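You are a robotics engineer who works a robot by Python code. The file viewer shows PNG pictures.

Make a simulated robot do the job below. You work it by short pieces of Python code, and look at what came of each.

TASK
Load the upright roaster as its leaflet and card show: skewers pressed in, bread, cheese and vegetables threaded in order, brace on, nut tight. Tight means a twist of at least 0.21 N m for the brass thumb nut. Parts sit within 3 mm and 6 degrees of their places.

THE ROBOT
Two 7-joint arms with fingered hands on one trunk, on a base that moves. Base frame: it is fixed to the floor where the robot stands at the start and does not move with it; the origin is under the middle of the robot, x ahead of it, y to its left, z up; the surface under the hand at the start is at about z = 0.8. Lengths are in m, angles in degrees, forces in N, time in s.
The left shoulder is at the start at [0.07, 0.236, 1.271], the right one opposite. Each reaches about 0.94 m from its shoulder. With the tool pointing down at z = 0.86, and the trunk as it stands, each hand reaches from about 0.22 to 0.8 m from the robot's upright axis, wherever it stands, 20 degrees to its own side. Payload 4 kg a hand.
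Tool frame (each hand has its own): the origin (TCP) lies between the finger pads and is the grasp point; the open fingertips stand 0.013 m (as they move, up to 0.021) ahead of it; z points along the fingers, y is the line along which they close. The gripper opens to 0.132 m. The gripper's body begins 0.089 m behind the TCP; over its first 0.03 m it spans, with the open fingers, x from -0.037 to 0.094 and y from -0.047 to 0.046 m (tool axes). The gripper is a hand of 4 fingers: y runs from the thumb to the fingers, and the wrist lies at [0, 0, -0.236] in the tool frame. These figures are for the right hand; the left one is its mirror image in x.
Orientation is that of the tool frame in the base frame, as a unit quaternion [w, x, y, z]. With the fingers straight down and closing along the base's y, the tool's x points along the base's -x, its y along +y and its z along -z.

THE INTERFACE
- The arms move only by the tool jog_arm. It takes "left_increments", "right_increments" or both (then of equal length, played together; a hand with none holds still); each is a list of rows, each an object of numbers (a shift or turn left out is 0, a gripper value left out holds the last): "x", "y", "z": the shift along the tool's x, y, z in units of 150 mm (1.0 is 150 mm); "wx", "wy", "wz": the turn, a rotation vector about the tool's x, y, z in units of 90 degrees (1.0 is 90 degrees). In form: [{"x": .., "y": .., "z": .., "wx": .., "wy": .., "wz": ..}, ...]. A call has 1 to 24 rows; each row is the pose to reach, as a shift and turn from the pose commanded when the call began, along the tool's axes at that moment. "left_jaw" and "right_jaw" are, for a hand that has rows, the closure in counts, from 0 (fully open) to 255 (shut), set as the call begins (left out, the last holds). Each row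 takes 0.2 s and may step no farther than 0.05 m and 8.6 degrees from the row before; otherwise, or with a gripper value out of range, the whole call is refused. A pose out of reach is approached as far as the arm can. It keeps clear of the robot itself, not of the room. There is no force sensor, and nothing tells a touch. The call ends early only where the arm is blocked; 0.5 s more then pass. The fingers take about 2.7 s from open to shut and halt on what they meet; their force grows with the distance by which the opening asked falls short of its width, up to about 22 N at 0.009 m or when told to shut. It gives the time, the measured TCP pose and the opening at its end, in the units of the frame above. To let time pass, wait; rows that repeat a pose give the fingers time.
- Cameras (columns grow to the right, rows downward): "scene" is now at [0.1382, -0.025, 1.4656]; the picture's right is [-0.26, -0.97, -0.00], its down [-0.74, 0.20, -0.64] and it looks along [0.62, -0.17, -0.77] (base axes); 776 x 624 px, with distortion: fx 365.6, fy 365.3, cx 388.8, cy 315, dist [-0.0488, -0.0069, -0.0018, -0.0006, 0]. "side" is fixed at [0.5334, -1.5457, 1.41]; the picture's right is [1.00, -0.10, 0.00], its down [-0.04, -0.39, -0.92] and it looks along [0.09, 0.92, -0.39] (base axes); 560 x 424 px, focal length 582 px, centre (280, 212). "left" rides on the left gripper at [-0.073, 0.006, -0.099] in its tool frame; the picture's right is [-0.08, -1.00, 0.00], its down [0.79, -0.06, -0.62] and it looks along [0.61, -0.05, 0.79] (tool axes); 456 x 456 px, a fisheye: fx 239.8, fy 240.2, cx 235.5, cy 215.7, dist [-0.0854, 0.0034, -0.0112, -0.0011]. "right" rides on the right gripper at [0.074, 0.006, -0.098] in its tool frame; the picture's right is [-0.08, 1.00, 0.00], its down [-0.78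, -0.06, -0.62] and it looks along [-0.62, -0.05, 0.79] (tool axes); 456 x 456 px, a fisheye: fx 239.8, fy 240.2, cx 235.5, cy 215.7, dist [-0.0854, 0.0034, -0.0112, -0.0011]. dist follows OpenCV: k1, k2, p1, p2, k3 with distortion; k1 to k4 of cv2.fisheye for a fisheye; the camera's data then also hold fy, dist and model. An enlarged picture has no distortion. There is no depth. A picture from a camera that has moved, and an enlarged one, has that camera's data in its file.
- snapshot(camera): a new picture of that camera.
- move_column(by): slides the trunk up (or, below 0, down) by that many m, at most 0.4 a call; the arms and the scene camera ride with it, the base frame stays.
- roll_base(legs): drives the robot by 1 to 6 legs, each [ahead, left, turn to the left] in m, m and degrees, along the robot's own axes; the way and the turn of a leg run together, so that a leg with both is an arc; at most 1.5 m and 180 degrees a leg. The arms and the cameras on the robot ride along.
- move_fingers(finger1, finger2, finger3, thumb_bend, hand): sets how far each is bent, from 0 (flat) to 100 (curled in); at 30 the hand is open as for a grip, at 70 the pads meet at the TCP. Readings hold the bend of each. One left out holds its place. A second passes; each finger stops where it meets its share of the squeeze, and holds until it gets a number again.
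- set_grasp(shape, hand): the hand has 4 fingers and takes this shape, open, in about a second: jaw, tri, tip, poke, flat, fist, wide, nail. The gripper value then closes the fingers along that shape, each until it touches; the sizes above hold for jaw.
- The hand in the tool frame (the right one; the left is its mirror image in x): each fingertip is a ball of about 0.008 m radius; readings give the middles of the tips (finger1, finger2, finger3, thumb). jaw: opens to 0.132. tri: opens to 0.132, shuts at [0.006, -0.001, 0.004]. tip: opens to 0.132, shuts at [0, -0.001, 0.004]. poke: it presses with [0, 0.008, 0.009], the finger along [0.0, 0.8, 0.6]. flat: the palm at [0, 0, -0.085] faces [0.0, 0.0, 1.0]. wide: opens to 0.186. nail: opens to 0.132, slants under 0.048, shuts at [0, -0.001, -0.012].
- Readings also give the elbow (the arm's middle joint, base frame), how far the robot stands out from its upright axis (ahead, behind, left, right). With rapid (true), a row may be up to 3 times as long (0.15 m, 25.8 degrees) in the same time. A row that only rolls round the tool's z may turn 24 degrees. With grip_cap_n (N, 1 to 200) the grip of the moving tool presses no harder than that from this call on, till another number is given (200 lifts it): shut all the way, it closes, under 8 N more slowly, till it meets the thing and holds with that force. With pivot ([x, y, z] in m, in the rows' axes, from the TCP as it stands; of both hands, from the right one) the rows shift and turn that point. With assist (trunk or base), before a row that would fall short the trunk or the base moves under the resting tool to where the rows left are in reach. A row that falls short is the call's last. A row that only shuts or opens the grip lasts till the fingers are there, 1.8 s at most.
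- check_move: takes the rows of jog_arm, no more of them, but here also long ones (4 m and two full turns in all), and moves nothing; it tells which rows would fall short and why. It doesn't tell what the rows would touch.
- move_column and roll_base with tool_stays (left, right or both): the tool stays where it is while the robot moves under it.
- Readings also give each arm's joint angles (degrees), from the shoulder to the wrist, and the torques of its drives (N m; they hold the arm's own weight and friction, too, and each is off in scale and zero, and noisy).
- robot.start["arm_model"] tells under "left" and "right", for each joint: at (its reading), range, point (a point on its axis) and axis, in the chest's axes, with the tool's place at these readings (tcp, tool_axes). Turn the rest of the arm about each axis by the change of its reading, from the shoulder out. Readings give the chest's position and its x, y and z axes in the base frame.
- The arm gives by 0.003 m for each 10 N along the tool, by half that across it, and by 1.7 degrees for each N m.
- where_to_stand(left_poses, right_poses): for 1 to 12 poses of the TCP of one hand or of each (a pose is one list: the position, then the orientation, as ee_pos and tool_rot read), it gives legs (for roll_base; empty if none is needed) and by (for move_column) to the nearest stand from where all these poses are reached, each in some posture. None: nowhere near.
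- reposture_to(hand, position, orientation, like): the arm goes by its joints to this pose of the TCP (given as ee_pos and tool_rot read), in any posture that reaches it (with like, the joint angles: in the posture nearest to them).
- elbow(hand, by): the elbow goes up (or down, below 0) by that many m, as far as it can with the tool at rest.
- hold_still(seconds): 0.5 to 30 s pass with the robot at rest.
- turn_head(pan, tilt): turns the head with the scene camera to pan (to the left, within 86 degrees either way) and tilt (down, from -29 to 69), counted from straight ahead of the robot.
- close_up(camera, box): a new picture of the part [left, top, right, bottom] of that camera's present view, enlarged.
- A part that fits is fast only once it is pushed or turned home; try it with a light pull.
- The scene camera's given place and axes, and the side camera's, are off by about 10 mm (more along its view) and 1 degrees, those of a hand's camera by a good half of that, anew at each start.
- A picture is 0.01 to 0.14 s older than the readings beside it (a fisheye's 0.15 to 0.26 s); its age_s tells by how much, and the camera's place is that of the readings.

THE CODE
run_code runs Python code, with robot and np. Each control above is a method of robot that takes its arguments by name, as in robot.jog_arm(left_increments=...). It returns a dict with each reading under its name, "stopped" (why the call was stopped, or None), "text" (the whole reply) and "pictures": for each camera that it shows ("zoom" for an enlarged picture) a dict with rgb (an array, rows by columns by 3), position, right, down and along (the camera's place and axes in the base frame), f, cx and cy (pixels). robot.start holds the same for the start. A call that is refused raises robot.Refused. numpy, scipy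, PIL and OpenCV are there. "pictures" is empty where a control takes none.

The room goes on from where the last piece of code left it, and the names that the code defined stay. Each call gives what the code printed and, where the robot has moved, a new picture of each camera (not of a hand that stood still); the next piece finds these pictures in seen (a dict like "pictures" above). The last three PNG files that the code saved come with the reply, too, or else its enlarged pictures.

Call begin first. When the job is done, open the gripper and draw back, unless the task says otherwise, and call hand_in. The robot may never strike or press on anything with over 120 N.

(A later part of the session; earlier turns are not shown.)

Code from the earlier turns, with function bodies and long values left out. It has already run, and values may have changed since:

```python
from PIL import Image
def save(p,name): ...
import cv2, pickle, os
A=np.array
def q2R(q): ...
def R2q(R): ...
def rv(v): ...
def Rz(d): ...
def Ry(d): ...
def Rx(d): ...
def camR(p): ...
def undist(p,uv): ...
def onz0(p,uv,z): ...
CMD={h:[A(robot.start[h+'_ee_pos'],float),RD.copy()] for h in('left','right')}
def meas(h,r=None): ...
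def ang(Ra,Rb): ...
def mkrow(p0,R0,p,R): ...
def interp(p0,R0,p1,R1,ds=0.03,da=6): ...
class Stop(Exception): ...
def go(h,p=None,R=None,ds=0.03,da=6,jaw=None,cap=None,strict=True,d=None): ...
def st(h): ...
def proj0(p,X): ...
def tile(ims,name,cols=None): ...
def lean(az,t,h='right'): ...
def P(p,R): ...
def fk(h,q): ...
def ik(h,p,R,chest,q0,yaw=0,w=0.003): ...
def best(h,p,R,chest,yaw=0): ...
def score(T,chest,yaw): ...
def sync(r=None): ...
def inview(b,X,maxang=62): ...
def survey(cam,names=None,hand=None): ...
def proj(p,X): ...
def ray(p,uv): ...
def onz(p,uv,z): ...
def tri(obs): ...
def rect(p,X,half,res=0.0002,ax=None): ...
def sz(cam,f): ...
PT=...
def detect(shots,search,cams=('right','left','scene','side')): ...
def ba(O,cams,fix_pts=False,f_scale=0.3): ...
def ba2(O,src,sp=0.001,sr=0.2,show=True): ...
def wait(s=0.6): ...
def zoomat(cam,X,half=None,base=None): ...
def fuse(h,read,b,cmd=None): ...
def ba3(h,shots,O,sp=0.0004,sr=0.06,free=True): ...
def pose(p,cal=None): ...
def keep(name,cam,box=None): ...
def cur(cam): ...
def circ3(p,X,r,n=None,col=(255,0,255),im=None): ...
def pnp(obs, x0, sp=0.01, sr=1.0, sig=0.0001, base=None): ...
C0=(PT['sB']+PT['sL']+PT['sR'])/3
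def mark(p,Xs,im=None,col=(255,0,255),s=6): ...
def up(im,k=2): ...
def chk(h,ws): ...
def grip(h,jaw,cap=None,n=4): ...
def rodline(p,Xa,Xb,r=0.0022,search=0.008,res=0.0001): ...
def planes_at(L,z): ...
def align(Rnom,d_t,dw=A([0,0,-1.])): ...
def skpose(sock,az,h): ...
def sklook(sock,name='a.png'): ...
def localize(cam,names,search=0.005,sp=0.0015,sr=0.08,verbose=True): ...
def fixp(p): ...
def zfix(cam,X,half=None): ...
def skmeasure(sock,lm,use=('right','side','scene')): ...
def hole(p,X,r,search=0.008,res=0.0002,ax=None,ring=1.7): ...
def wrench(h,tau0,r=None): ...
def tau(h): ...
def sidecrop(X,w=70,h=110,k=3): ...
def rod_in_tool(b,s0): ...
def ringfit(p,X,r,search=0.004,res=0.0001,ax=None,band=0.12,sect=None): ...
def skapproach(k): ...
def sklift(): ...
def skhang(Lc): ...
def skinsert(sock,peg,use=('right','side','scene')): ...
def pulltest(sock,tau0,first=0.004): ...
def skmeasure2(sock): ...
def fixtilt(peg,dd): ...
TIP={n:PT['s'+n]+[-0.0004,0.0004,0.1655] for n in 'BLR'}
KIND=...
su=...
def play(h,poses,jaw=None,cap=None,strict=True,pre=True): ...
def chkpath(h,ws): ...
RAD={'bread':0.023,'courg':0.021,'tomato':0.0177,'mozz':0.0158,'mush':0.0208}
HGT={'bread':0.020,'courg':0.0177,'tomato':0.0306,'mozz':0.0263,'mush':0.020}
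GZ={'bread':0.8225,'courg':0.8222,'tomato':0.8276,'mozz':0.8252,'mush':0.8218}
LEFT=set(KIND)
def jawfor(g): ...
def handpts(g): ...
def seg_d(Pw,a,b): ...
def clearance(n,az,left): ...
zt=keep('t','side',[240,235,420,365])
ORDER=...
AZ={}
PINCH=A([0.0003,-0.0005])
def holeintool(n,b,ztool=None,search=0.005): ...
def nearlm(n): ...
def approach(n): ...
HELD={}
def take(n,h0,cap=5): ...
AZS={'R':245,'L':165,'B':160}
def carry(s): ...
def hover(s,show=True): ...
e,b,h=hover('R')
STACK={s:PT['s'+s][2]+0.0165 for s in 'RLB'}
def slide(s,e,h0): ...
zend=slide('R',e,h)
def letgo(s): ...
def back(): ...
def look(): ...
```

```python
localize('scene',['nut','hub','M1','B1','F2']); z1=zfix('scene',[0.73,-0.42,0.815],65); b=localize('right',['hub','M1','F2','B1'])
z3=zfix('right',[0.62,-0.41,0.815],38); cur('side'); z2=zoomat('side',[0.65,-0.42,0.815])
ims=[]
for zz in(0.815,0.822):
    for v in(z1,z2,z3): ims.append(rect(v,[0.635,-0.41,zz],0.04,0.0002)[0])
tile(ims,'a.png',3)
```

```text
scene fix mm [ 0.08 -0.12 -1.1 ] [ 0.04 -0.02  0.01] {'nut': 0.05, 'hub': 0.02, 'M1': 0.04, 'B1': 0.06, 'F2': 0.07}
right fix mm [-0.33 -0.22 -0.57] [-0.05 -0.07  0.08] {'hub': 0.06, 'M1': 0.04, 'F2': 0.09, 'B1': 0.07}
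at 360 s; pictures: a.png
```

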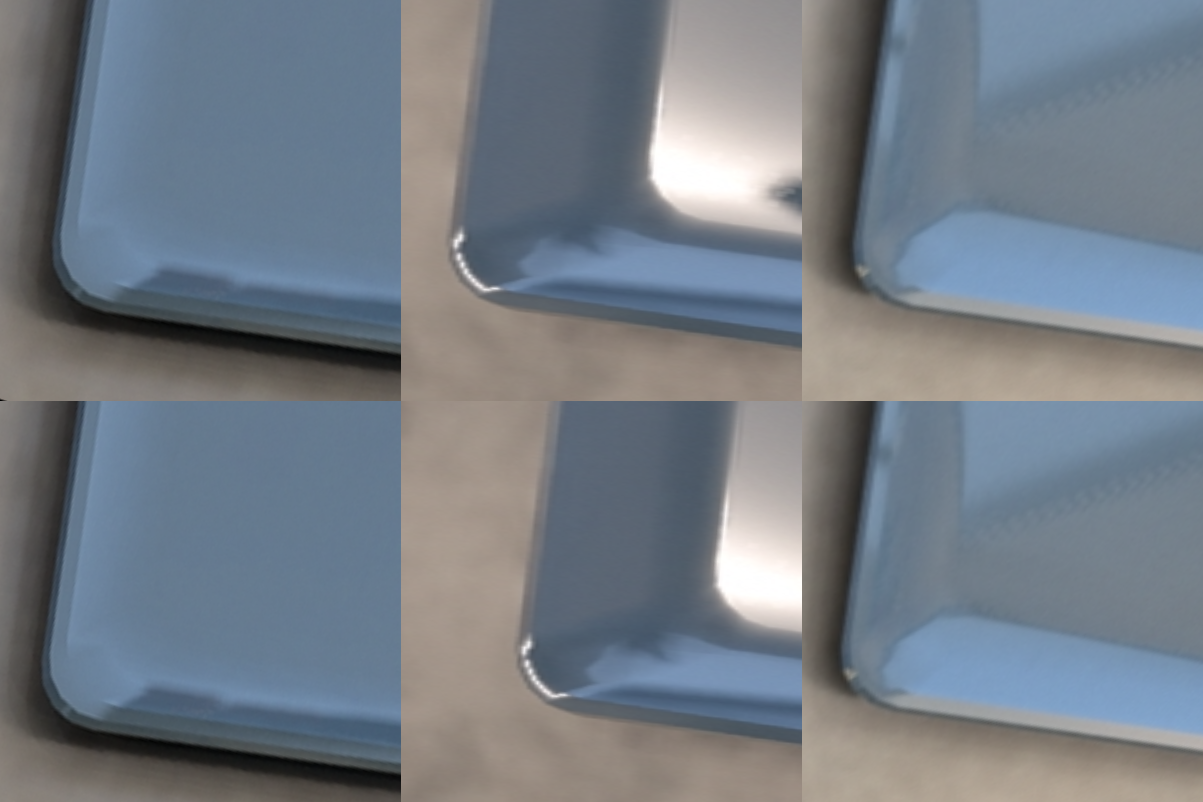

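```python
TC=[onz(zt,u,0.8155) for u in[(92,47),(445,55),(523,372),(50,362)]]; print(np.round(TC,3))
cen=np.mean(TC,0); TI=[c+np.r_[(cen-c)[:2]/np.linalg.norm((cen-c)[:2])*0.018,-0.006] for c in TC]
EDGES=[(TC[i],TC[(i+1)%4]) for i in range(4)]+[(TI[i],TI[(i+1)%4]) for i in range(4)]+[([0.785,-0.336,0.805],[0.9207,-0.3604,1.068]),([0.785,-0.336,0.805],[0.875,0.07,0.805]),([0.4967,-0.4189,1.0635],[0.41,-0.83,1.0635])]
_hp=handpts
def handpts2(g):
    out=list(_hp(g))
    for x in(.023,-.023):
        ps=A([(x,.092,-.004),(x,.081,.002),(x,.073,-.019),(x,.057,-.049)])
        for a,b_ in zip(ps[:-1],ps[1:]):
            for t in np.linspace(0,1,4): out.append(np.r_[a+(b_-a)*t,.0085])
    return A(out)
def clearance(n,az,left):
    k=KIND[n]; H=handpts2(2*RAD[k]+0.010); R=lean(az,0); Pw=A([PT[n][0],PT[n][1],GZ[k]])+H[:,:3]@R.T; c=1
    for m in left:
        if m==n: continue
        dr=np.maximum(np.linalg.norm(Pw[:,:2]-PT[m][:2],axis=1)-RAD[KIND[m]],0); dz=np.maximum(Pw[:,2]-PT[m][2],0); c=min(c,(np.hypot(dr,dz)-H[:,3]).min())
    for a,b in EDGES: c=min(c,(seg_d(Pw,a,b)-H[:,3]).min())
    return c
def options(n,left): return sorted([(round(clearance(n,az,left)*1000,1),az) for az in range(60,345,5)],reverse=True)
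left=set(LEFT)
for n,s in ORDER[1:]:
    o=options(n,left); print(n,KIND[n],s,[(a,c) for c,a in sorted(o,key=lambda x:x[1]) if c>=min(o[0][0]-1.5,6)]); left.discard(n)
```

```text
[[ 0.614 -0.38   0.816]
 [ 0.863 -0.415  0.816]
 [ 0.811 -0.774  0.816]
 [ 0.563 -0.743  0.816]]
M1 bread L [(120, np.float64(2.7)), (125, np.float64(1.9)), (220, np.float64(2.6)), (225, np.float64(1.9))]
B1 bread B [(120, np.float64(7.9))]
F3 tomato R [(215, np.float64(8.7)), (240, np.float64(7.1)), (245, np.float64(10.6)), (250, np.float64(10.8)), (255, np.float64(10.5)), (260, np.float64(10.3)), (265, np.float64(10.3)), (270, np.float64(10.5)), (275, np.float64(10.9)), (280, np.float64(9.9)), (285, np.float64(6.5)), (305, np.float64(6.2)), (310, np.float64(7.2))]
M3 mozz L [(250, np.float64(-0.5))]
B3 tomato B [(65, np.float64(8.6)), (70, np.float64(11.7)), (75, np.float64(12.4)), (80, np.float64(12.3)), (85, np.float64(12.3)), (90, np.float64(12.5)), (95, np.float64(10.8)), (100, np.float64(7.6)), (125, np.float64(6.3)), (260, np.float64(10.6)), (265, np.float64(10.1))]
F2 courg L [(125, np.float64(7.5)), (130, np.float64(12.5)), (135, np.float64(13.8)), (140, np.float64(12.0)), (145, np.float64(10.8)), (150, np.float64(10.1)), (155, np.float64(9.7)), (160, np.float64(9.7)), (165, np.float64(10.0)), (170, np.float64(10.6)), (175, np.float64(10.4)), (180, np.float64(6.6))]
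M2 courg B [(130, np.float64(10.2)), (135, np.float64(14.0)), (140, np.float64(12.1)), (145, np.float64(10.9)), (150, np.float64(10.2)), (155, np.float64(9.8)), (160, np.float64(9.8)), (165, np.float64(10.1)), (170, np.float64(10.7)), (175, np.float64(10.6)), (180, np.float64(10.0)), (185, np.float64(9.8)), (190, np.float64(9.9)), (195, np.float64(10.3)), (200, np.float64(11.1)), (205, np.float64(12.4)), (210, np.float64(14.3)), (215, np.float64(17.0)), (220, np.float64(18.1)), (225, np.float64(14.8)), (230, np.float64(11.5)), (235, np.float64(8.5)), (290, np.float64(8.5)), (295, np.float64(11.5)), (300, np.float64(14.7)), (305, np.float64(17.1)), (310, np.float64(15.3)), (315, np.float64(16.1)), (320, np.float64(17.8)), (325, np.float64(10.1))]
B2 bread R [(135, np.float64(6.6)), (165, np.float64(6.4)), (170, np.float64(10.7)), (175, np.float64(10.6)), (180, np.float64(10.0)), (185, np.float64(9.8)), (190, np.float64(9.8)), (195, np.float64(10.3)), (200, np.float64(11.0)), (205, np.float64(12.3)), (210, np.float64(11.2)), (215, np.float64(9.0)), (220, np.float64(7.1)), (305, np.float64(7.6)), (310, np.float64(9.6)), (315, np.float64(11.9)), (320, np.float64(14.3)), (325, np.float64(8.6))]
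F4 mush B [(125, np.float64(6.9)), (130, np.float64(11.7)), (135, np.float64(13.8)), (140, np.float64(10.9)), (145, np.float64(7.5)), (210, np.float64(6.2))]
F5 mozz R [(210, np.float64(7.4)), (215, np.float64(6.3)), (240, np.float64(6.1)), (300, np.float64(8.5)), (305, np.float64(12.2)), (310, np.float64(10.3)), (315, np.float64(6.6)), (330, np.float64(6.6))]
M5 tomato L [(215, np.float64(8.9)), (220, np.float64(10.2)), (225, np.float64(11.7)), (230, np.float64(13.5)), (235, np.float64(14.1)), (240, np.float64(11.6)), (245, np.float64(9.4)), (250, np.float64(7.8)), (255, np.float64(6.6)), (260, np.float64(6.1)), (265, np.float64(6.1)), (270, np.float64(6.8)), (275, np.float64(6.7)), (295, np.float64(6.9)), (300, np.float64(8.5)), (305, np.float64(7.6))]
M4 mush L [(125, np.float64(6.8)), (130, np.float64(12.6)), (135, np.float64(18.4)), (140, np.float64(24.3)), (145, np.float64(29.9)), (150, np.float64(35.2)), (155, np.float64(38.1)), (160, np.float64(40.9)), (165, np.float64(43.7)), (170, np.float64(46.3)), (175, np.float64(44.1)), (180, np.float64(40.3)), (185, np.float64(36.6)), (190, np.float64(33.3)), (195, np.float64(30.3)), (200, np.float64(27.7)), (205, np.float64(25.6)), (210, np.float64(23.5)), (215, np.float64(20.1)), (220, np.float64(16.7)), (225, np.float64(13.3)), (230, np.float64(10.1)), (235, np.float64(7.0)), (290, np.float64(7.7)), (295, np.float64(10.9)), (300, np.float64(14.2)), (305, np.float64(17.5)), (310, np.float64(16.2)), (315, np.float64(13.5)), (320, np.float64(11.6)), (325, np.float64(10.4)), (330, np.float64(9.6)), (335, np.float64(9.2)), (340, np.float64(9.1))]
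B4 mush R [(65, np.float64(6.5)), (70, np.float64(6.3)), (75, np.float64(6.0)), (90, np.float64(6.1)), (95, np.float64(6.4)), (200, np.float64(8.0)), (205, np.float64(11.5)), (210, np.float64(15.2)), (215, np.float64(13.5)), (220, np.float64(11.5)), (225, np.float64(9.8)), (230, np.float64(8.3)), (235, np.float64(7.0)), (285, np.float64(6.2)), (290, np.float64(7.3)), (295, np.float64(8.7)), (300, np.float64(10.3)), (305, np.float64(12.1)), (310, np.float64(8.8))]
B5 mozz B [(65, np.float64(7.8)), (70, np.float64(11.1)), (75, np.float64(11.8)), (80, np.float64(11.7)), (85, np.float64(11.7)), (90, np.float64(11.9)), (95, np.float64(10.1)), (100, np.float64(6.7)), (130, np.float64(7.5)), (210, np.float64(6.2)), (215, np.float64(7.3)), (220, np.float64(8.7)), (225, np.float64(10.2)), (230, np.float64(12.0)), (235, np.float64(12.6)), (240, np.float64(11.7)), (245, np.float64(11.0)), (250, np.float64(10.5)), (255, np.float64(10.1)), (260, np.float64(10.0)), (265, np.float64(7.9)), (295, np.float64(6.3))]
at 360 s; pictures: none, as the robot has not moved
```

```python
import functools
AZL=list(range(115,291,5))
CL={}
for n in LEFT:
    for m in list(LEFT)+['']:
        if m!=n: CL[n,m]=A([clearance(n,az,[m] if m else []) for az in AZL])
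LAYERS=[{'L':'bread','B':'bread'},{'L':'mozz','B':'tomato','R':'tomato'},{'L':'courg','B':'courg','R':'bread'},{'L':'tomato','B':'mush','R':'mozz'},{'L':'mush','B':'mozz','R':'mush'}]
def bestaz(n,left):
    c=np.min([CL[n,'']]+[CL[n,m] for m in left if m!=n],0); c2=np.minimum(c,0.012)-np.abs(A(AZL)-200)*1e-5; i=c2.argmax(); return c[i],AZL[i]
@functools.lru_cache(None)
def solve(left,li,need):
    if not need:
        if li+1==len(LAYERS): return (0.,())
        return solve(left,li+1,tuple(sorted(LAYERS[li+1].values())))
    bb=None
    for n in left:
        if KIND[n] in need:
            c,az=bestaz(n,left); nd=list(need); nd.remove(KIND[n]); v,seq=solve(left-{n},li,tuple(nd)); v+=np.exp(-c/0.002)
            if bb is None or v<bb[0]: bb=(v,((n,az,round(float(c)*1000,1),li),)+seq)
    return bb
v,seq=solve(frozenset(LEFT),0,('bread','bread'))
ORDER=[]; Ls=[dict(l) for l in LAYERS]
for n,az,c,li in seq:
    s=[s for s,k in Ls[li].items() if k==KIND[n]][0]; del Ls[li][s]; ORDER.append((n,s)); AZ[n]=az; print(li+1,n,KIND[n],s,az,c)
```

```text
1 B1 bread L 120 6.6
1 B2 bread B 135 6.6
2 B3 tomato B 130 8.7
2 F3 tomato R 250 10.8
2 M3 mozz L 120 13.3
3 F2 courg L 170 10.6
3 M2 courg B 215 13.2
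3 M1 bread R 270 16.2
4 B4 mush B 210 15.2
4 M5 tomato L 125 10.4
4 F5 mozz R 250 10.5
5 M4 mush L 200 27.7
5 B5 mozz B 230 12.0
5 F4 mush R 170 17.2
at 360 s; pictures: none, as the robot has not moved
```

```python
from scipy.spatial import cKDTree
def quad(a,b,c,d,n=45):
    u,v=np.meshgrid(np.linspace(0,1,n),np.linspace(0,1,n)); u=u[...,None]; v=v[...,None]; a,b,c,d=map(A,(a,b,c,d))
    return ((a*(1-u)+b*u)*(1-v)+(d*(1-u)+c*u)*v).reshape(-1,3)
OBS=np.vstack([quad([0.783,-0.334,0.805],[0.877,0.07,0.805],[1.015,0.044,1.066],[0.9207,-0.3604,1.068]),quad([0.357,-0.392,0.805],[0.27,-0.81,0.805],[0.41,-0.835,1.064],[0.4967,-0.4189,1.0635]),
  quad([0.36,-0.45,0.805],[0.53,-0.48,0.805],[0.45,-0.465,0.99],[0.45,-0.465,0.99],15),quad([0.29,-0.76,0.805],[0.47,-0.79,0.805],[0.385,-0.78,0.99],[0.385,-0.78,0.99],15)])
RODS=np.vstack([np.c_[np.tile(t[:2],(40,1)),np.linspace(0.81,t[2],40)] for t in list(TIP.values())+[PT['post']]])
KT=cKDTree(OBS); KR=cKDTree(RODS)
def safe(poses,g=0.055):
    H=np.vstack([handpts2(g),[[0,0,-0.125,0.048],[0,0,-0.18,0.04],[0,0,-0.24,0.05],[0,0,-0.3,0.055],[0,0,0.004,0.012]]]); c=1;c2=1
    for p,R in poses:
        Pw=p+H[:,:3]@R.T; c=min(c,(KT.query(Pw)[0]-H[:,3]).min()); c2=min(c2,(KR.query(Pw)[0]-H[:,3]).min()-0.003)
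    return c,c2
def travel(p=None,R=None,ds=0.025,da=5,**kw):
    p0,R0=CMD['right']; p=p0 if p is None else A(p,float); R=R0 if R is None else R
    c=safe(interp(p0,R0,p,R,0.008,3))
    if c[0]<0.012 or c[1]<0.008: raise Stop('path too close %s'%(c,))
    return go('right',p,R,ds=ds,da=da,**kw)
HUB=A([0.70,-0.52,0.915])
def approach(n):
    k=KIND[n]; R=lean(AZ[n],0); X=PT[n]; jw=jawfor(2*RAD[k]+0.011)
    travel([0.69,-0.45,0.92],jaw=jw,cap=200); travel(HUB,R,da=7); travel([X[0],X[1],0.895]); go('right',[X[0],X[1],GZ[k]+0.036],ds=0.012); wait()
    for it,dz in enumerate([0.004,0,0,0]):
        b=localize('right',[n]+nearlm(n),sp=0.002 if len(LEFT)>2 else 0.0008); h=holeintool(n,b); e=h['t'][:2]-PINCH
        print('  hole in tool',(h['t']*1000).round(2),'score',round(h['score'],2),'r',round(h['r'],4),'z err',round((b['tp'][2]-GZ[k])*1000,2))
        if h['score']<0.2 or h['rms']>0.15: raise Stop('hole not found')
        d=b['tR']@np.r_[e,0]; d[2]=GZ[k]+dz-b['tp'][2]
        if it>=2 and np.abs(d).max()<0.0006 or it==3: break
        go('right',d=d,ds=0.007); wait()
    return b,h
def carry(s):
    R=lean(AZS[s],0); t=TIP[s]; Rm=lean(200,0)
    travel(HUB); travel([0.69,-0.45,0.92],Rm,da=6); travel([0.67,-0.27,0.94]); travel([0.66,-0.17,1.04],R)
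    top=HELD['top']; bot=top+[0,0,HGT[HELD['k']]]; p=t-R@bot
    travel([p[0],p[1],1.04]); go('right',p+[0,0,0.007],ds=0.008); wait()
def back():
    travel([0.66,-0.17,1.04],ds=0.03); travel([0.67,-0.28,0.94],lean(205,0),ds=0.03,da=7); wait()
n,s=ORDER[0]; b,h=approach(n); h0=h; b,h=take(n,h); st('right')
tile([mark(h0['z'],[h0['X']]),mark(h['z'],[h['X']])],'a.png'); Image.fromarray(sidecrop(h['X'],150,120,3)).save('b.png')
```

```text
right fix mm [-0.86  0.86  0.69] [-0.15 -0.04 -0.08] {'B1': 0.1, 'M1': 0.09, 'B2': 0.24, 'M2': 0.29, 'B3': 1.08}
  hole in tool [ 0.01  0.65 31.08] score 0.97 r 0.0033 z err 36.41
right fix mm [-0.18  0.83  0.65] [-0.13 -0.04 -0.1 ] {'B1': 0.07, 'M1': 0.12, 'B2': 0.27, 'M2': 0.21, 'B3': 1.1}
  hole in tool [ 0.84 -0.73 -1.88] score 0.86 r 0.0034 z err 3.45
right fix mm [-0.65  1.29  0.31] [-0.13 -0.05 -0.07] {'B1': 0.06, 'M1': 0.12, 'B2': 0.25, 'M2': 0.3, 'B3': 1.13}
  hole in tool [-0.03 -0.18 -4.88] score 0.87 r 0.0034 z err 0.44
gap 0.0433 tips [[0.0232, 0.0871, 0.0007], [-0.0001, 0.0295, 0.0053], [-0.0233, 0.0859, 0.0008], [-0.0002, -0.0307, 0.0032]] [15.0, 57.0, 16.0, 57.0]
gap 0.0433
closed [-0.49 -0.4  -4.88]
lifted [-0.51 -0.37 -4.87] 1.48 0.00336 gap 0.0433 [[0.0232, 0.0871, 0.0007], [-0.0001, 0.0295, 0.0053], [-0.0233, 0.0859, 0.0008], [-0.0002, -0.0307, 0.0032]]
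right t 378.1 meas [ 0.7988 -0.4591  0.9081] err mm [-1.2 -1.5 -0.5] deg [-0.16 -0.04 -0.41] gap 0.0433 q [94.0, 79.7, -115.3, 84.0, -68.7, 2.7, 95.0] elb [0.5566, -0.5762, 1.3245] tau [11.01, -1.78, 4.96, 0.56, -0.36, 0.06, 0.29]
at 378 s; pictures: scene, right, side, a.png, b.png
```

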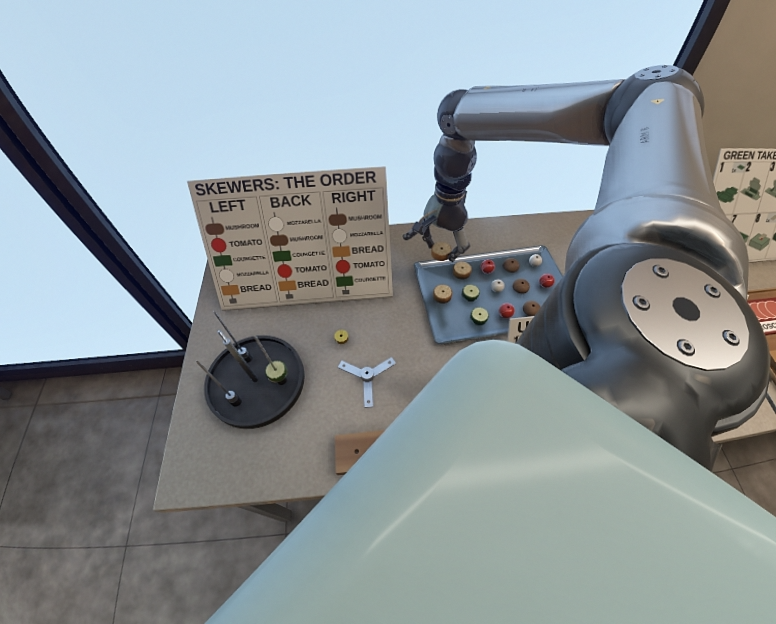

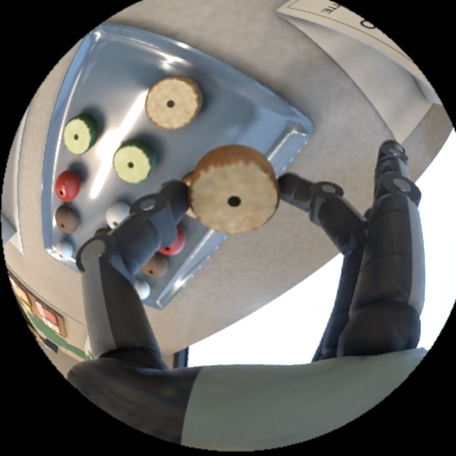

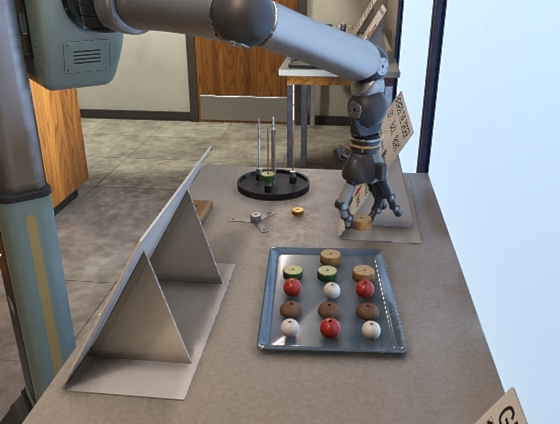

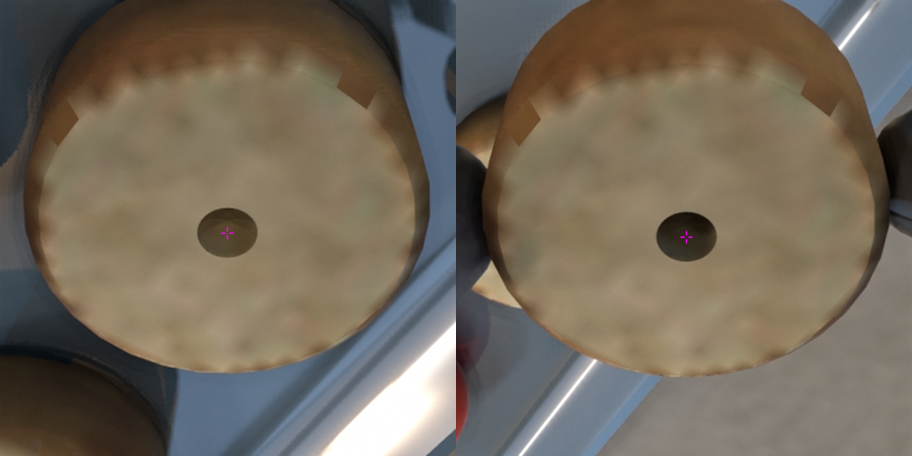

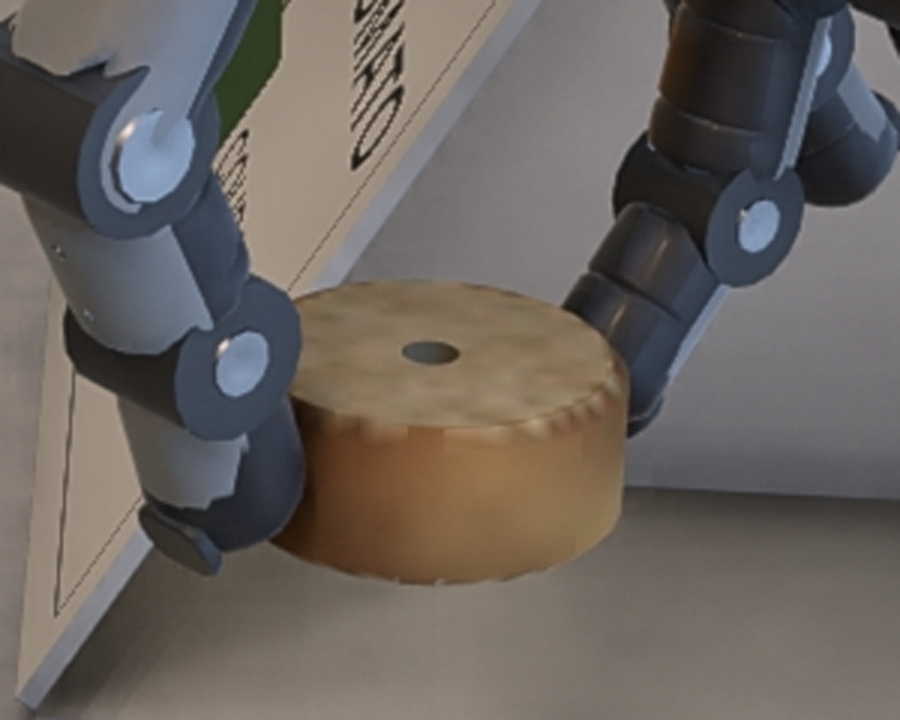

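```python
def aim(s):
    for it in range(3):
        e,b,h=hover(s,it>0)
        if it>0 and np.hypot(*e[:2])<0.0006: break
        if np.hypot(*e[:2])>0.006: raise Stop('far off')
        go('right',d=[-e[0],-e[1],(0.0045 if it==0 else 0.003)-e[2]],ds=0.003); wait()
    else: e,b,h=hover(s)
    if np.hypot(*e[:2])>0.001 or HELD['res'].max()>1.5: raise Stop('not aligned')
    return e,b,h
carry(s); e,b,h=aim(s); st('right')
```

```text
in tool [-0.79 -0.26 -4.87] ['hand', 'scene'] [0.32 0.15] X-hand [ 0.13 -0.25 -0.73] bottom - tip [ 0.89 -1.99  4.74]
in tool [-0.79 -0.26 -4.87] ['hand', 'scene'] [0.29 0.13] X-hand [ 0.05 -0.19 -0.57] bottom - tip [ 0.42 -0.21  3.94]
right t 393.0 meas [0.6172 0.0613 1.0158] err mm [ 0.3 -1.5 -2.3] deg [-0.13 -0.1   0.18] gap 0.0433 q [106.5, 14.9, -112.9, 94.3, -70.3, 14.3, 123.7] elb [0.63, -0.2125, 1.4136] tau [20.62, 1.49, 4.94, -0.74, -0.32, -0.02, 0.28]
at 393 s; pictures: scene, right, side, a.png
```

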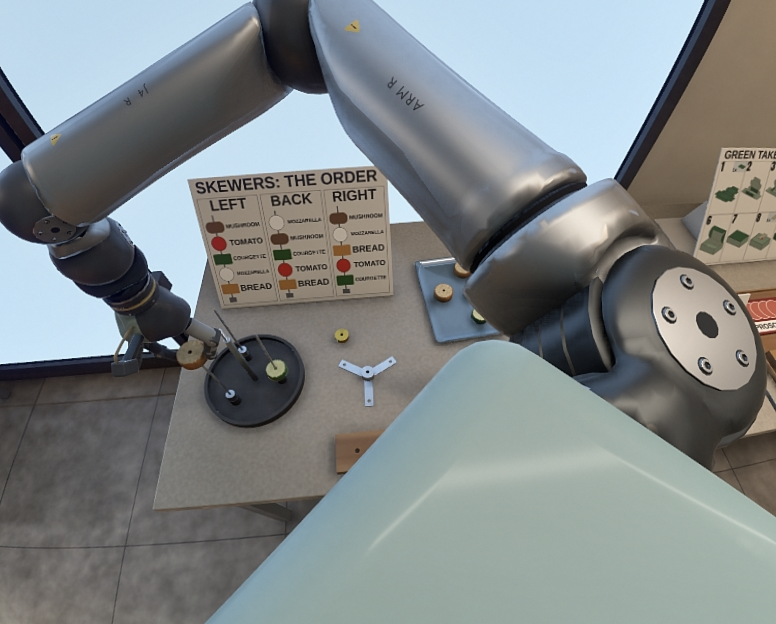

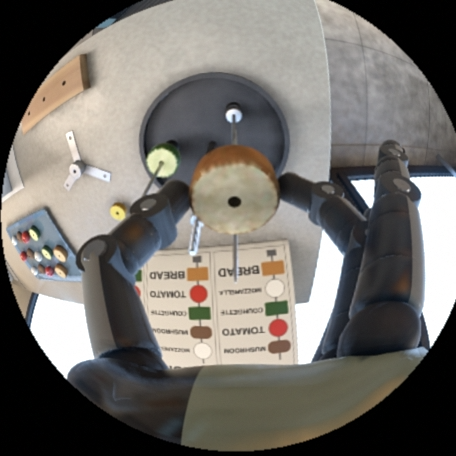

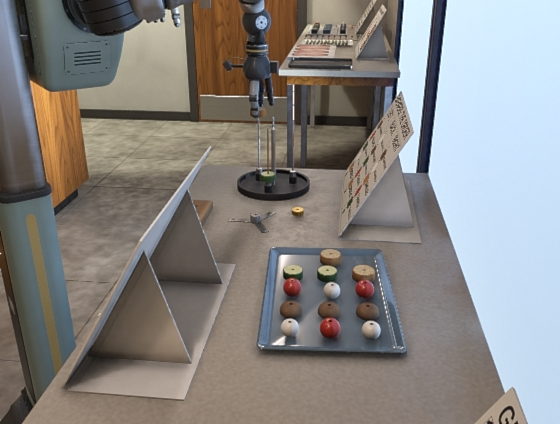

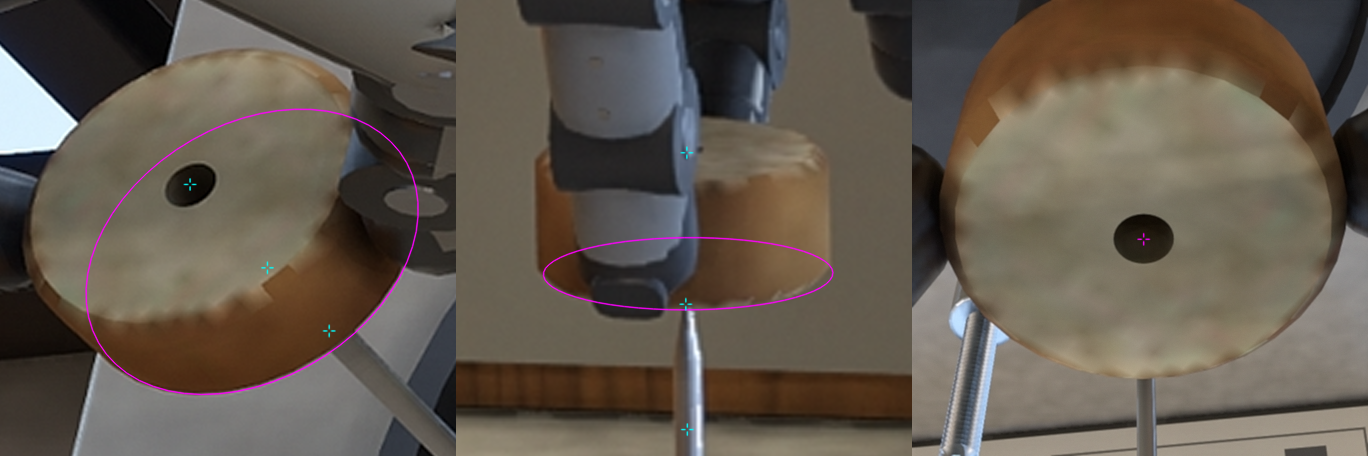

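```python
zend=slide(s,e,h); letgo(s); back(); look()
```

```text
0.005 [ 0.5  0.8 -1. ] [-0.04  0.03 -0.  ] 0.0433
0.011 [ 0.6 -0.2 -0.3] [-0.04  0.03 -0.  ] 0.0433
0.028 [ 1.3  0.8 -1.3]  0.0433
0.0853 [ 2.   1.3 -0.3]  0.0432
gap 0.055 tips [[0.0229, 0.1014, -0.0113], [0.0005, 0.0354, 0.0053], [-0.0231, 0.1028, -0.0132], [-0.0002, -0.037, 0.0039]] [1.0, 53.0, 1.0, 53.0]
at 413 s; pictures: scene, right, side, b.png, c.png
```

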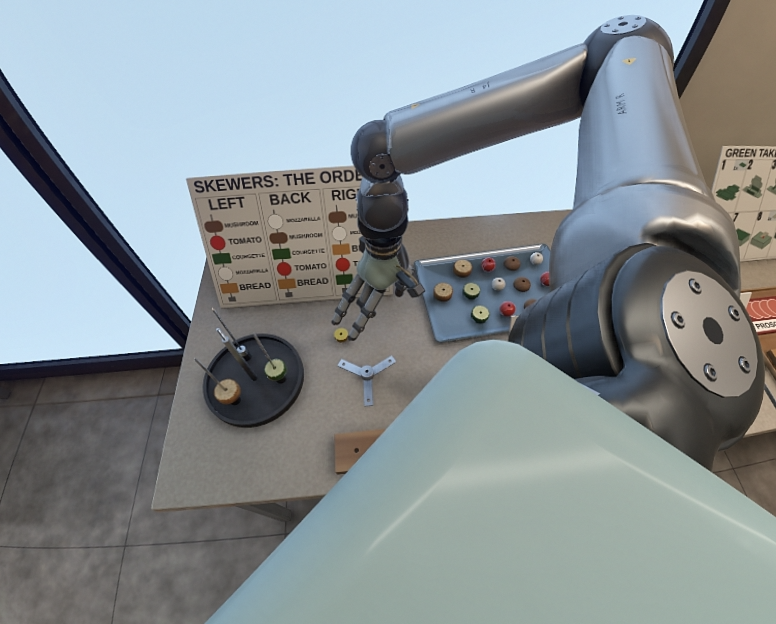

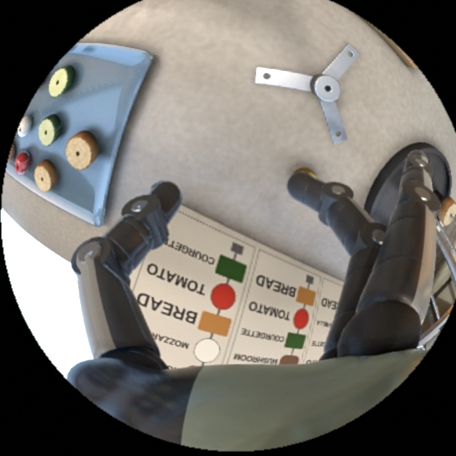

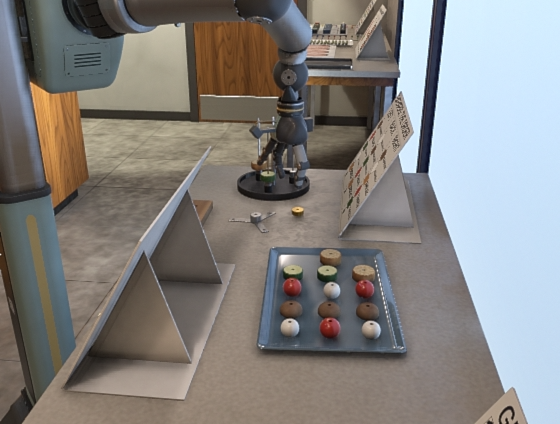

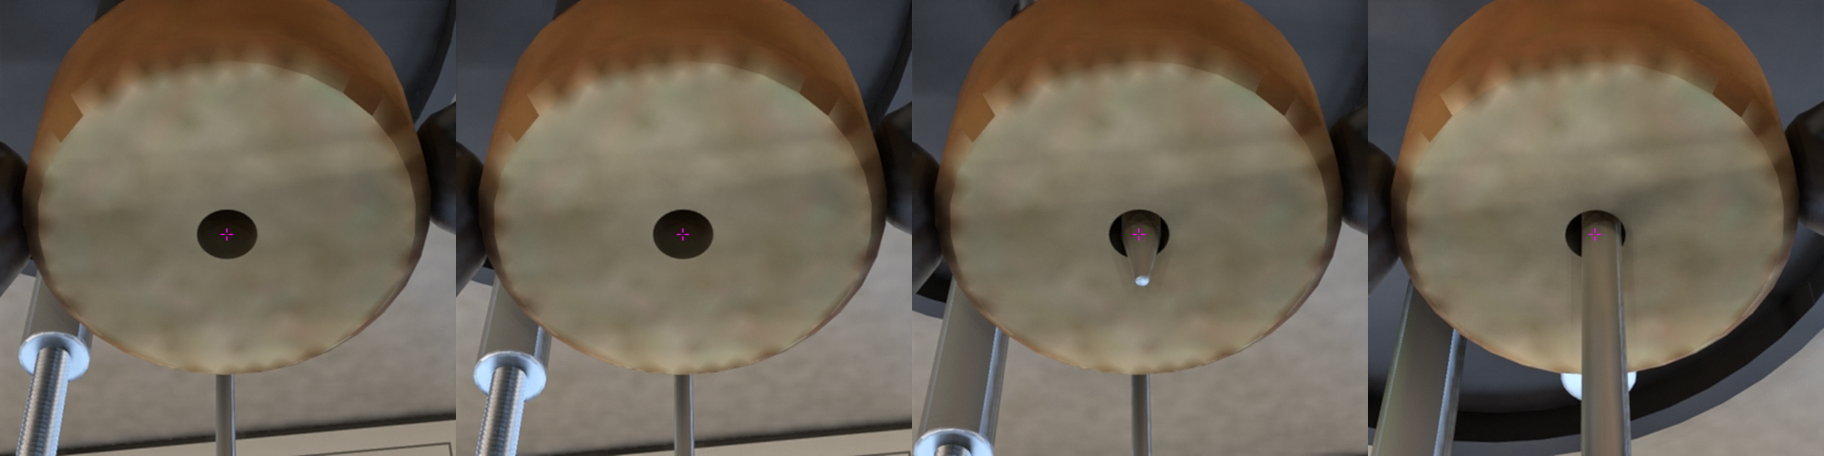

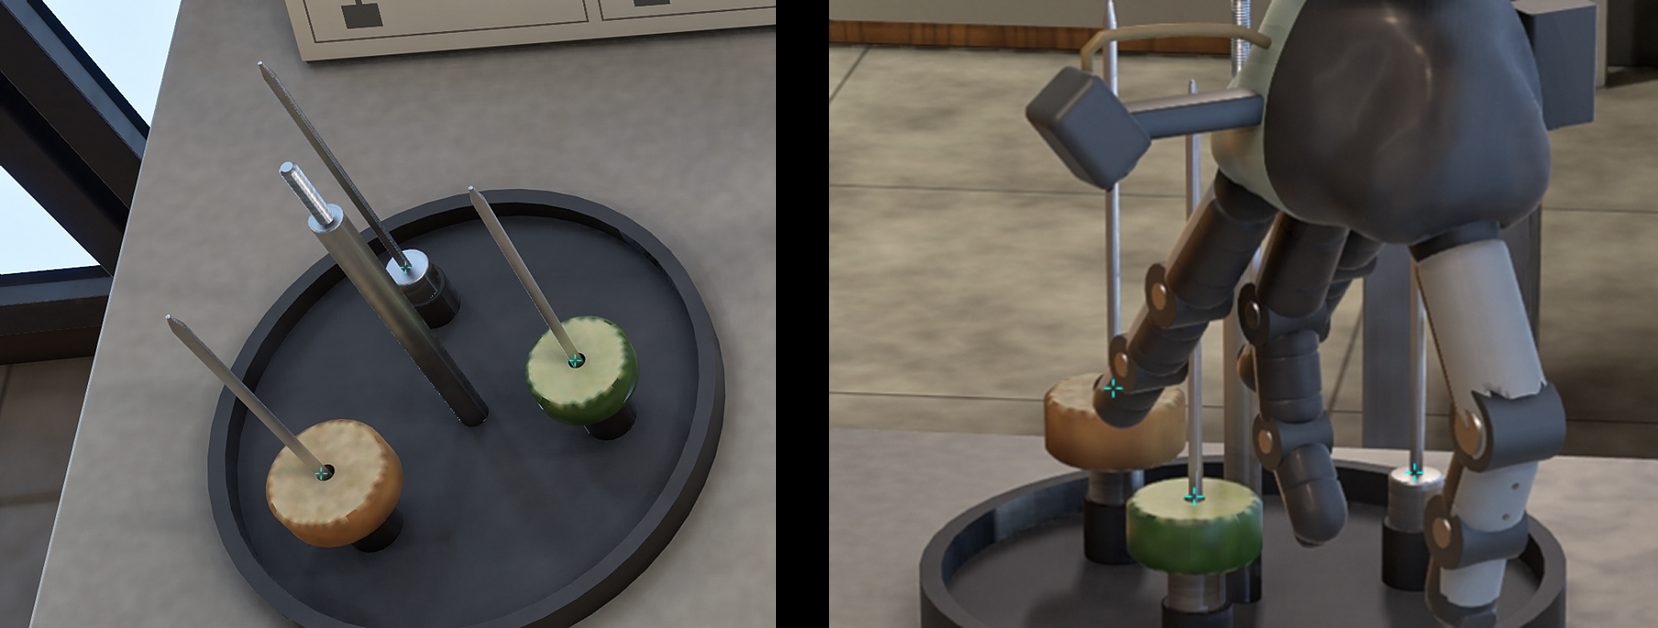

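```python
travel([0.69,-0.45,0.93]); travel([0.74,-0.60,0.95],lean(200,0)); wait()
b=localize('right',['M1','B2','F2','M2']); ZT={'tomato':0.8384,'mozz':0.8341,'mush':0.8277}
for n in su:
    X=PT[n].copy(); X[2]=ZT[KIND[n]]; z=zfix('right',X); h=hole(z,X,0.0032,0.004,ring=1.5)
    if h['score']>0.3 and h['rms']<0.1: print(n,((h['X']-PT[n])*1000).round(1),end='; '); PT[n]=h['X']
print()
def small(im,H=300):
    im=np.asarray(im['rgb'] if isinstance(im,dict) else im).astype('uint8'); return cv2.resize(im,None,fx=H/im.shape[0],fy=H/im.shape[0],interpolation=cv2.INTER_AREA)
def summary():
    ims=[small(np.asarray(Image.open(f).convert('RGB')),H) for f,H in(('a.png',300),('b.png',225),('c.png',400))]
    W=max(i.shape[1] for i in ims); out=np.vstack([np.pad(i,((0,0),(0,W-i.shape[1]),(0,0))) for i in ims])
    for f in('a.png','b.png','c.png'): os.remove(f)
    Image.fromarray(out).save('s.png')
def back():
    travel([0.66,-0.17,1.04],ds=0.03); travel([0.67,-0.28,0.94],lean(205,0),ds=0.03,da=7); travel([0.74,-0.47,0.92],ds=0.03); wait()
def one(i):
    n,s=ORDER[i]; print('==',n,KIND[n],s)
    b,h0=approach(n); b,h=take(n,h0)
    if h['score']<0.2 or np.abs(h['t']-h0['t']).max()>0.0012:
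        tile([mark(h0['z'],[h0['X']]),mark(h['z'],[h['X']])],'a.png'); raise Stop('shifted in the pinch')
    carry(s); e,b,h=aim(s); slide(s,e,h); letgo(s); back(); look(); summary()
one(1)
```

```text
right fix mm [-1.77  0.7  -0.64] [ 0.03 -0.01  0.1 ] {'M1': 0.07, 'B2': 0.09, 'F2': 0.09, 'M2': 0.05}
F3 [ 0.3 -0.1  0.2]; M3 [ 0.4  0.  -0.9]; B3 [ 0.5  0.1 -0.6]; F4 [ 0.7 -0.   0.4]; M4 [0.4 0.  0. ]; B4 [ 0.5  0.1 -0.2]; F5 [0.4 0.1 0.5]; M5 [0.4 0.  0.4]; B5 [ 0.4 -0.   0.1]; 
== B2 bread B
right fix mm [-1.71  0.89  0.47] [-0.03  0.03  0.03] {'B2': 0.08, 'M2': 0.12, 'M1': 0.03, 'M3': 0.09}
  hole in tool [-1.2   2.   31.03] score 0.78 r 0.0033 z err 36.24
right fix mm [-1.05  0.64  0.58] [-0.09 -0.02 -0.02] {'B2': 0.19, 'B3': 0.38, 'M2': 0.19, 'M1': 0.03, 'M3': 0.13}
  hole in tool [ 0.68 -1.27 -1.59] score 0.52 r 0.0034 z err 3.61
right fix mm [-0.74  1.26  1.14] [-0.1  -0.02 -0.02] {'B2': 0.21, 'B3': 0.34, 'M2': 0.19, 'M1': 0.03, 'M3': 0.11}
  hole in tool [ 0.23 -1.33 -4.31] score 0.51 r 0.0034 z err 0.89
right fix mm [-1.1   0.75  0.62] [-0.08 -0.02 -0.02] {'B2': 0.19, 'B3': 0.38, 'M2': 0.19, 'M1': 0.04, 'M3': 0.12}
  hole in tool [ 0.74 -0.1  -4.99] score 0.49 r 0.0034 z err 0.21
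gap 0.0419 tips [[0.0228, 0.0856, 0.0009], [0.0, 0.0277, 0.0048], [-0.0229, 0.0859, 0.0002], [-0.0004, -0.0303, 0.0044]] [16.0, 58.0, 17.0, 57.0]
gap 0.0419
closed [ 0.46 -0.81 -4.99]
lifted [ 0.45 -0.79 -4.99] 1.38 0.00337 gap 0.0418 [[0.0228, 0.0856, 0.0009], [0.0, 0.0277, 0.0048], [-0.0229, 0.0859, 0.0002], [-0.0004, -0.0303, 0.0044]]
in tool [ 0.26  0.7  -4.99] ['hand', 'scene'] [0.14 0.05] X-hand [-0.33  0.21  0.35] bottom - tip [ 0.27 -0.07  5.15]
in tool [ 0.26  0.7  -4.99] ['hand', 'scene'] [0.2  0.09] X-hand [-0.06 -0.03 -0.28] bottom - tip [0.57 0.3  3.74]
in tool [ 0.26  0.7  -4.99] ['hand', 'scene'] [0.11 0.05] X-hand [-0.04  0.07  0.28] bottom - tip [-0.1  -0.86  3.38]
in tool [ 0.26  0.7  -4.99] ['hand', 'scene'] [0.06 0.03] X-hand [ 0.2  -0.15 -0.35] bottom - tip [ 0.16 -0.67  3.14]
0.005 [-0.4  0.4  0.7] [ 0.36 -1.45  0.  ] 0.0391
0.011 [-0.2  0.9  0.3] [ 0.37 -1.42  0.  ] 0.039
0.028 [ 1.5  0.8 -0.5]  0.0393
0.0851 [0.5 1.2 0.1]  0.0393
gap 0.0549 tips [[0.0229, 0.1025, -0.0128], [-0.0002, 0.036, 0.0055], [-0.0225, 0.1024, -0.0115], [-0.0001, -0.0381, 0.0044]] [2.0, 53.0, 2.0, 53.0]
at 476 s; pictures: scene, right, side, s.png
```

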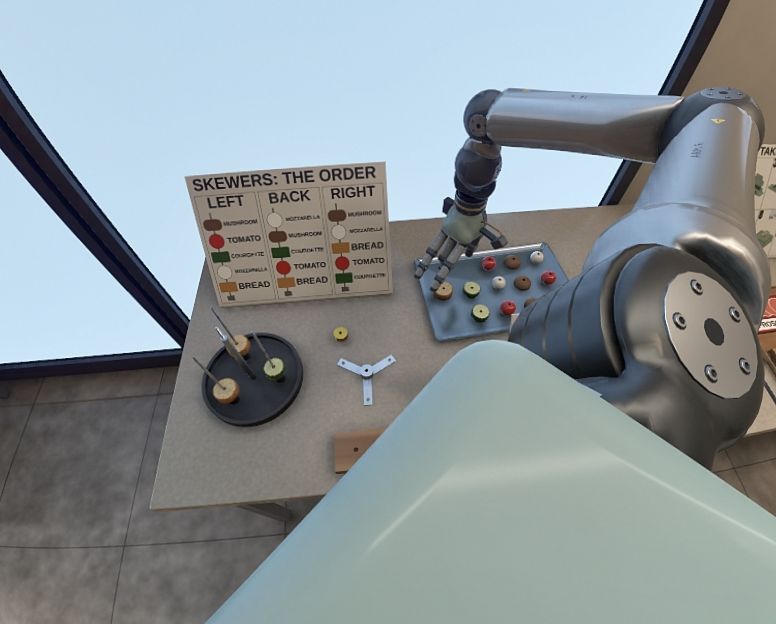

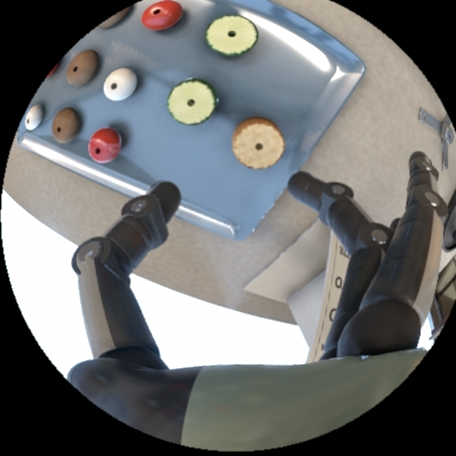

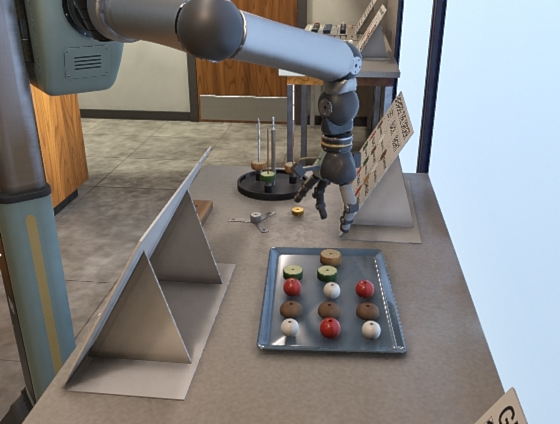

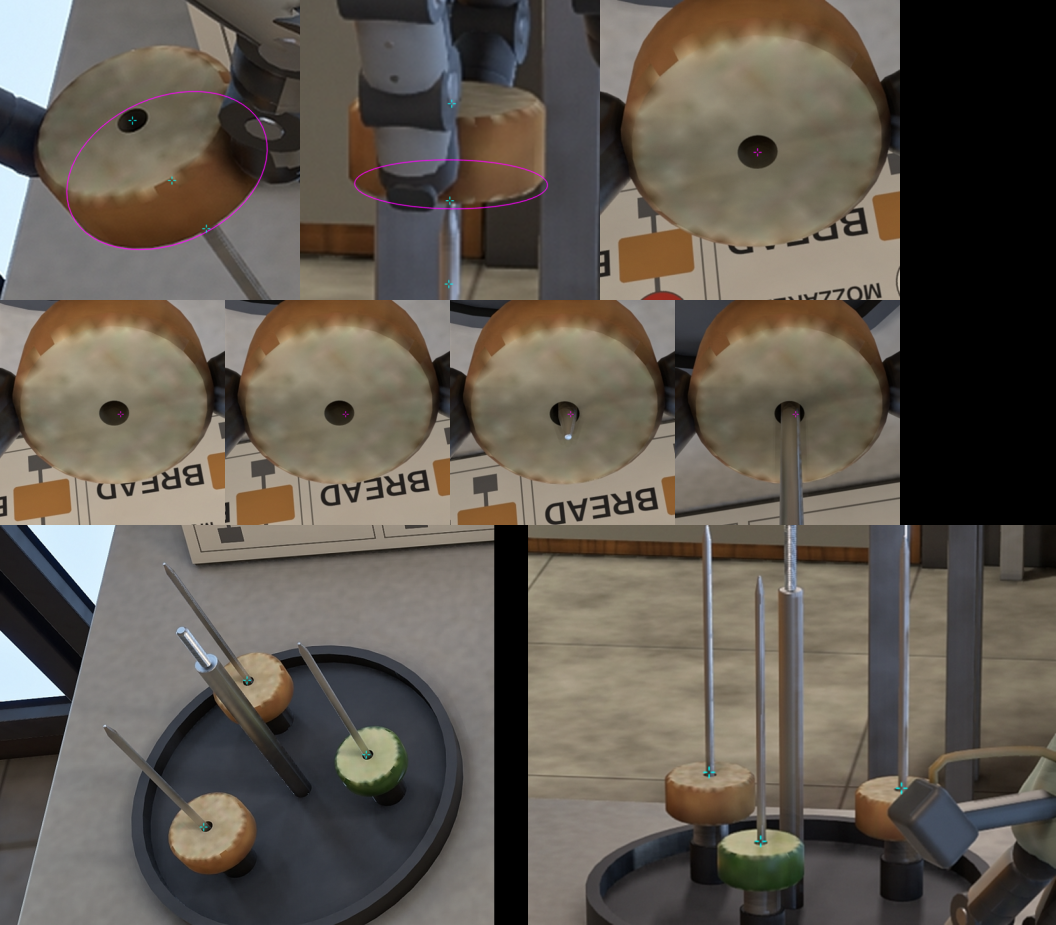

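```python
LEV={'tomato':0.0153,'mozz':0.01315,'mush':0.0132}
def centre_t(k,b,h,guess=None):
    zc=h['t'][2]+LEV[k]; Xc=b['tp']+b['tR']@(A([h['t'][0],h['t'][1],zc]) if guess is None else guess); z=h['z']; o=pose(z)[0]
    z=zoomat('right',Xc,56)
    if 'vis' in b: z=fixp(z)
    v=(Xc-o)/np.linalg.norm(Xc-o); ex=np.cross(b['tR'][:,0],v); ex/=np.linalg.norm(ex); ey=np.cross(v,ex)
    if k=='mush': ex,ey=b['tR'][:,1],-b['tR'][:,0]
    g=ringfit(z,Xc,RAD[k]*1.005,search=0.003,res=0.00015,ax=(ex,ey),band=0.07,sect=(lambda an:np.abs(np.sin(an))>0.45) if k!='mush' else (lambda an:(np.sin(an)<-0.3)|((np.sin(an)>0.3)&(np.sin(an)<0.6))))
    o_t=b['tR'].T@(o-b['tp']); d=b['tR'].T@(g['X']-o); c=o_t+d*(zc-o_t[2])/d[2]
    return c,g
def tiltupdate(k,b,h):
    c,g=centre_t(k,b,h,HELD['c0']); dv=((h['t']-c)-HELD['v0'])/LEV[k]; u=HELD['up0']+A([dv[0],dv[1],0]); HELD['up']=u/np.linalg.norm(u)
    print('  centre',(c*1000).round(2),'r',round(g['r'],4),'rms',round(g['rms'],2),'tilt',np.degrees(dv[:2]).round(1)); return g
def pickup(n):
    k=KIND[n]; b,h0=approach(n); up0=b['tR'].T@[0,0,1.]
    if k in LEV: c0,g0=centre_t(k,b,h0); print('  centre0',(c0*1000).round(2),round(g0['r'],4),round(g0['rms'],2))
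    b,h=take(n,h0); HELD['up']=up0.copy(); HELD['up0']=up0; ims=[mark(h0['z'],[h0['X']]),mark(h['z'],[h['X']])]
    if k in LEV:
        HELD['c0']=c0; HELD['v0']=h0['t']-c0; g=tiltupdate(k,b,h); ims+=[g0['vis'],g['vis']]
    tile([small(i) for i in ims],'p.png'); return b,h,h0
_loc=localize
def localize(cam,names,search=0.005,sp=0.0015,sr=0.08,verbose=False): return _loc(cam,names,search,sp,sr,verbose)
n,s=ORDER[2]; print(n,KIND[n],s); b,h,h0=pickup(n)
```

```text
B3 tomato B
  hole in tool [-1.19  2.16 25.34] score 1.27 r 0.0033 z err 36.14
  hole in tool [ 0.04 -1.12 -6.98] score 1.26 r 0.0033 z err 3.82
  hole in tool [  0.86  -0.55 -10.31] score 1.2 r 0.0033 z err 0.49
  centre0 [ 0.56 -0.48  4.99] 0.0179 0.06
gap 0.0308 tips [[0.0233, 0.0816, 0.0003], [-0.0002, 0.0225, 0.0048], [-0.0237, 0.0821, 0.0018], [-0.0001, -0.0245, 0.0031]] [23.0, 61.0, 22.0, 61.0]
gap 0.0308
closed [  0.54   0.41 -10.31]
lifted [  0.54   0.43 -10.31] 1.93 0.0033 gap 0.0308 [[0.0233, 0.0816, 0.0003], [-0.0002, 0.0225, 0.0048], [-0.0237, 0.0821, 0.0018], [-0.0001, -0.0245, 0.0031]]
  centre [0.48 0.08 4.99] r 0.0177 rms 0.12 tilt [-0.9  1.6]
at 492 s; pictures: scene, right, side, p.png
```

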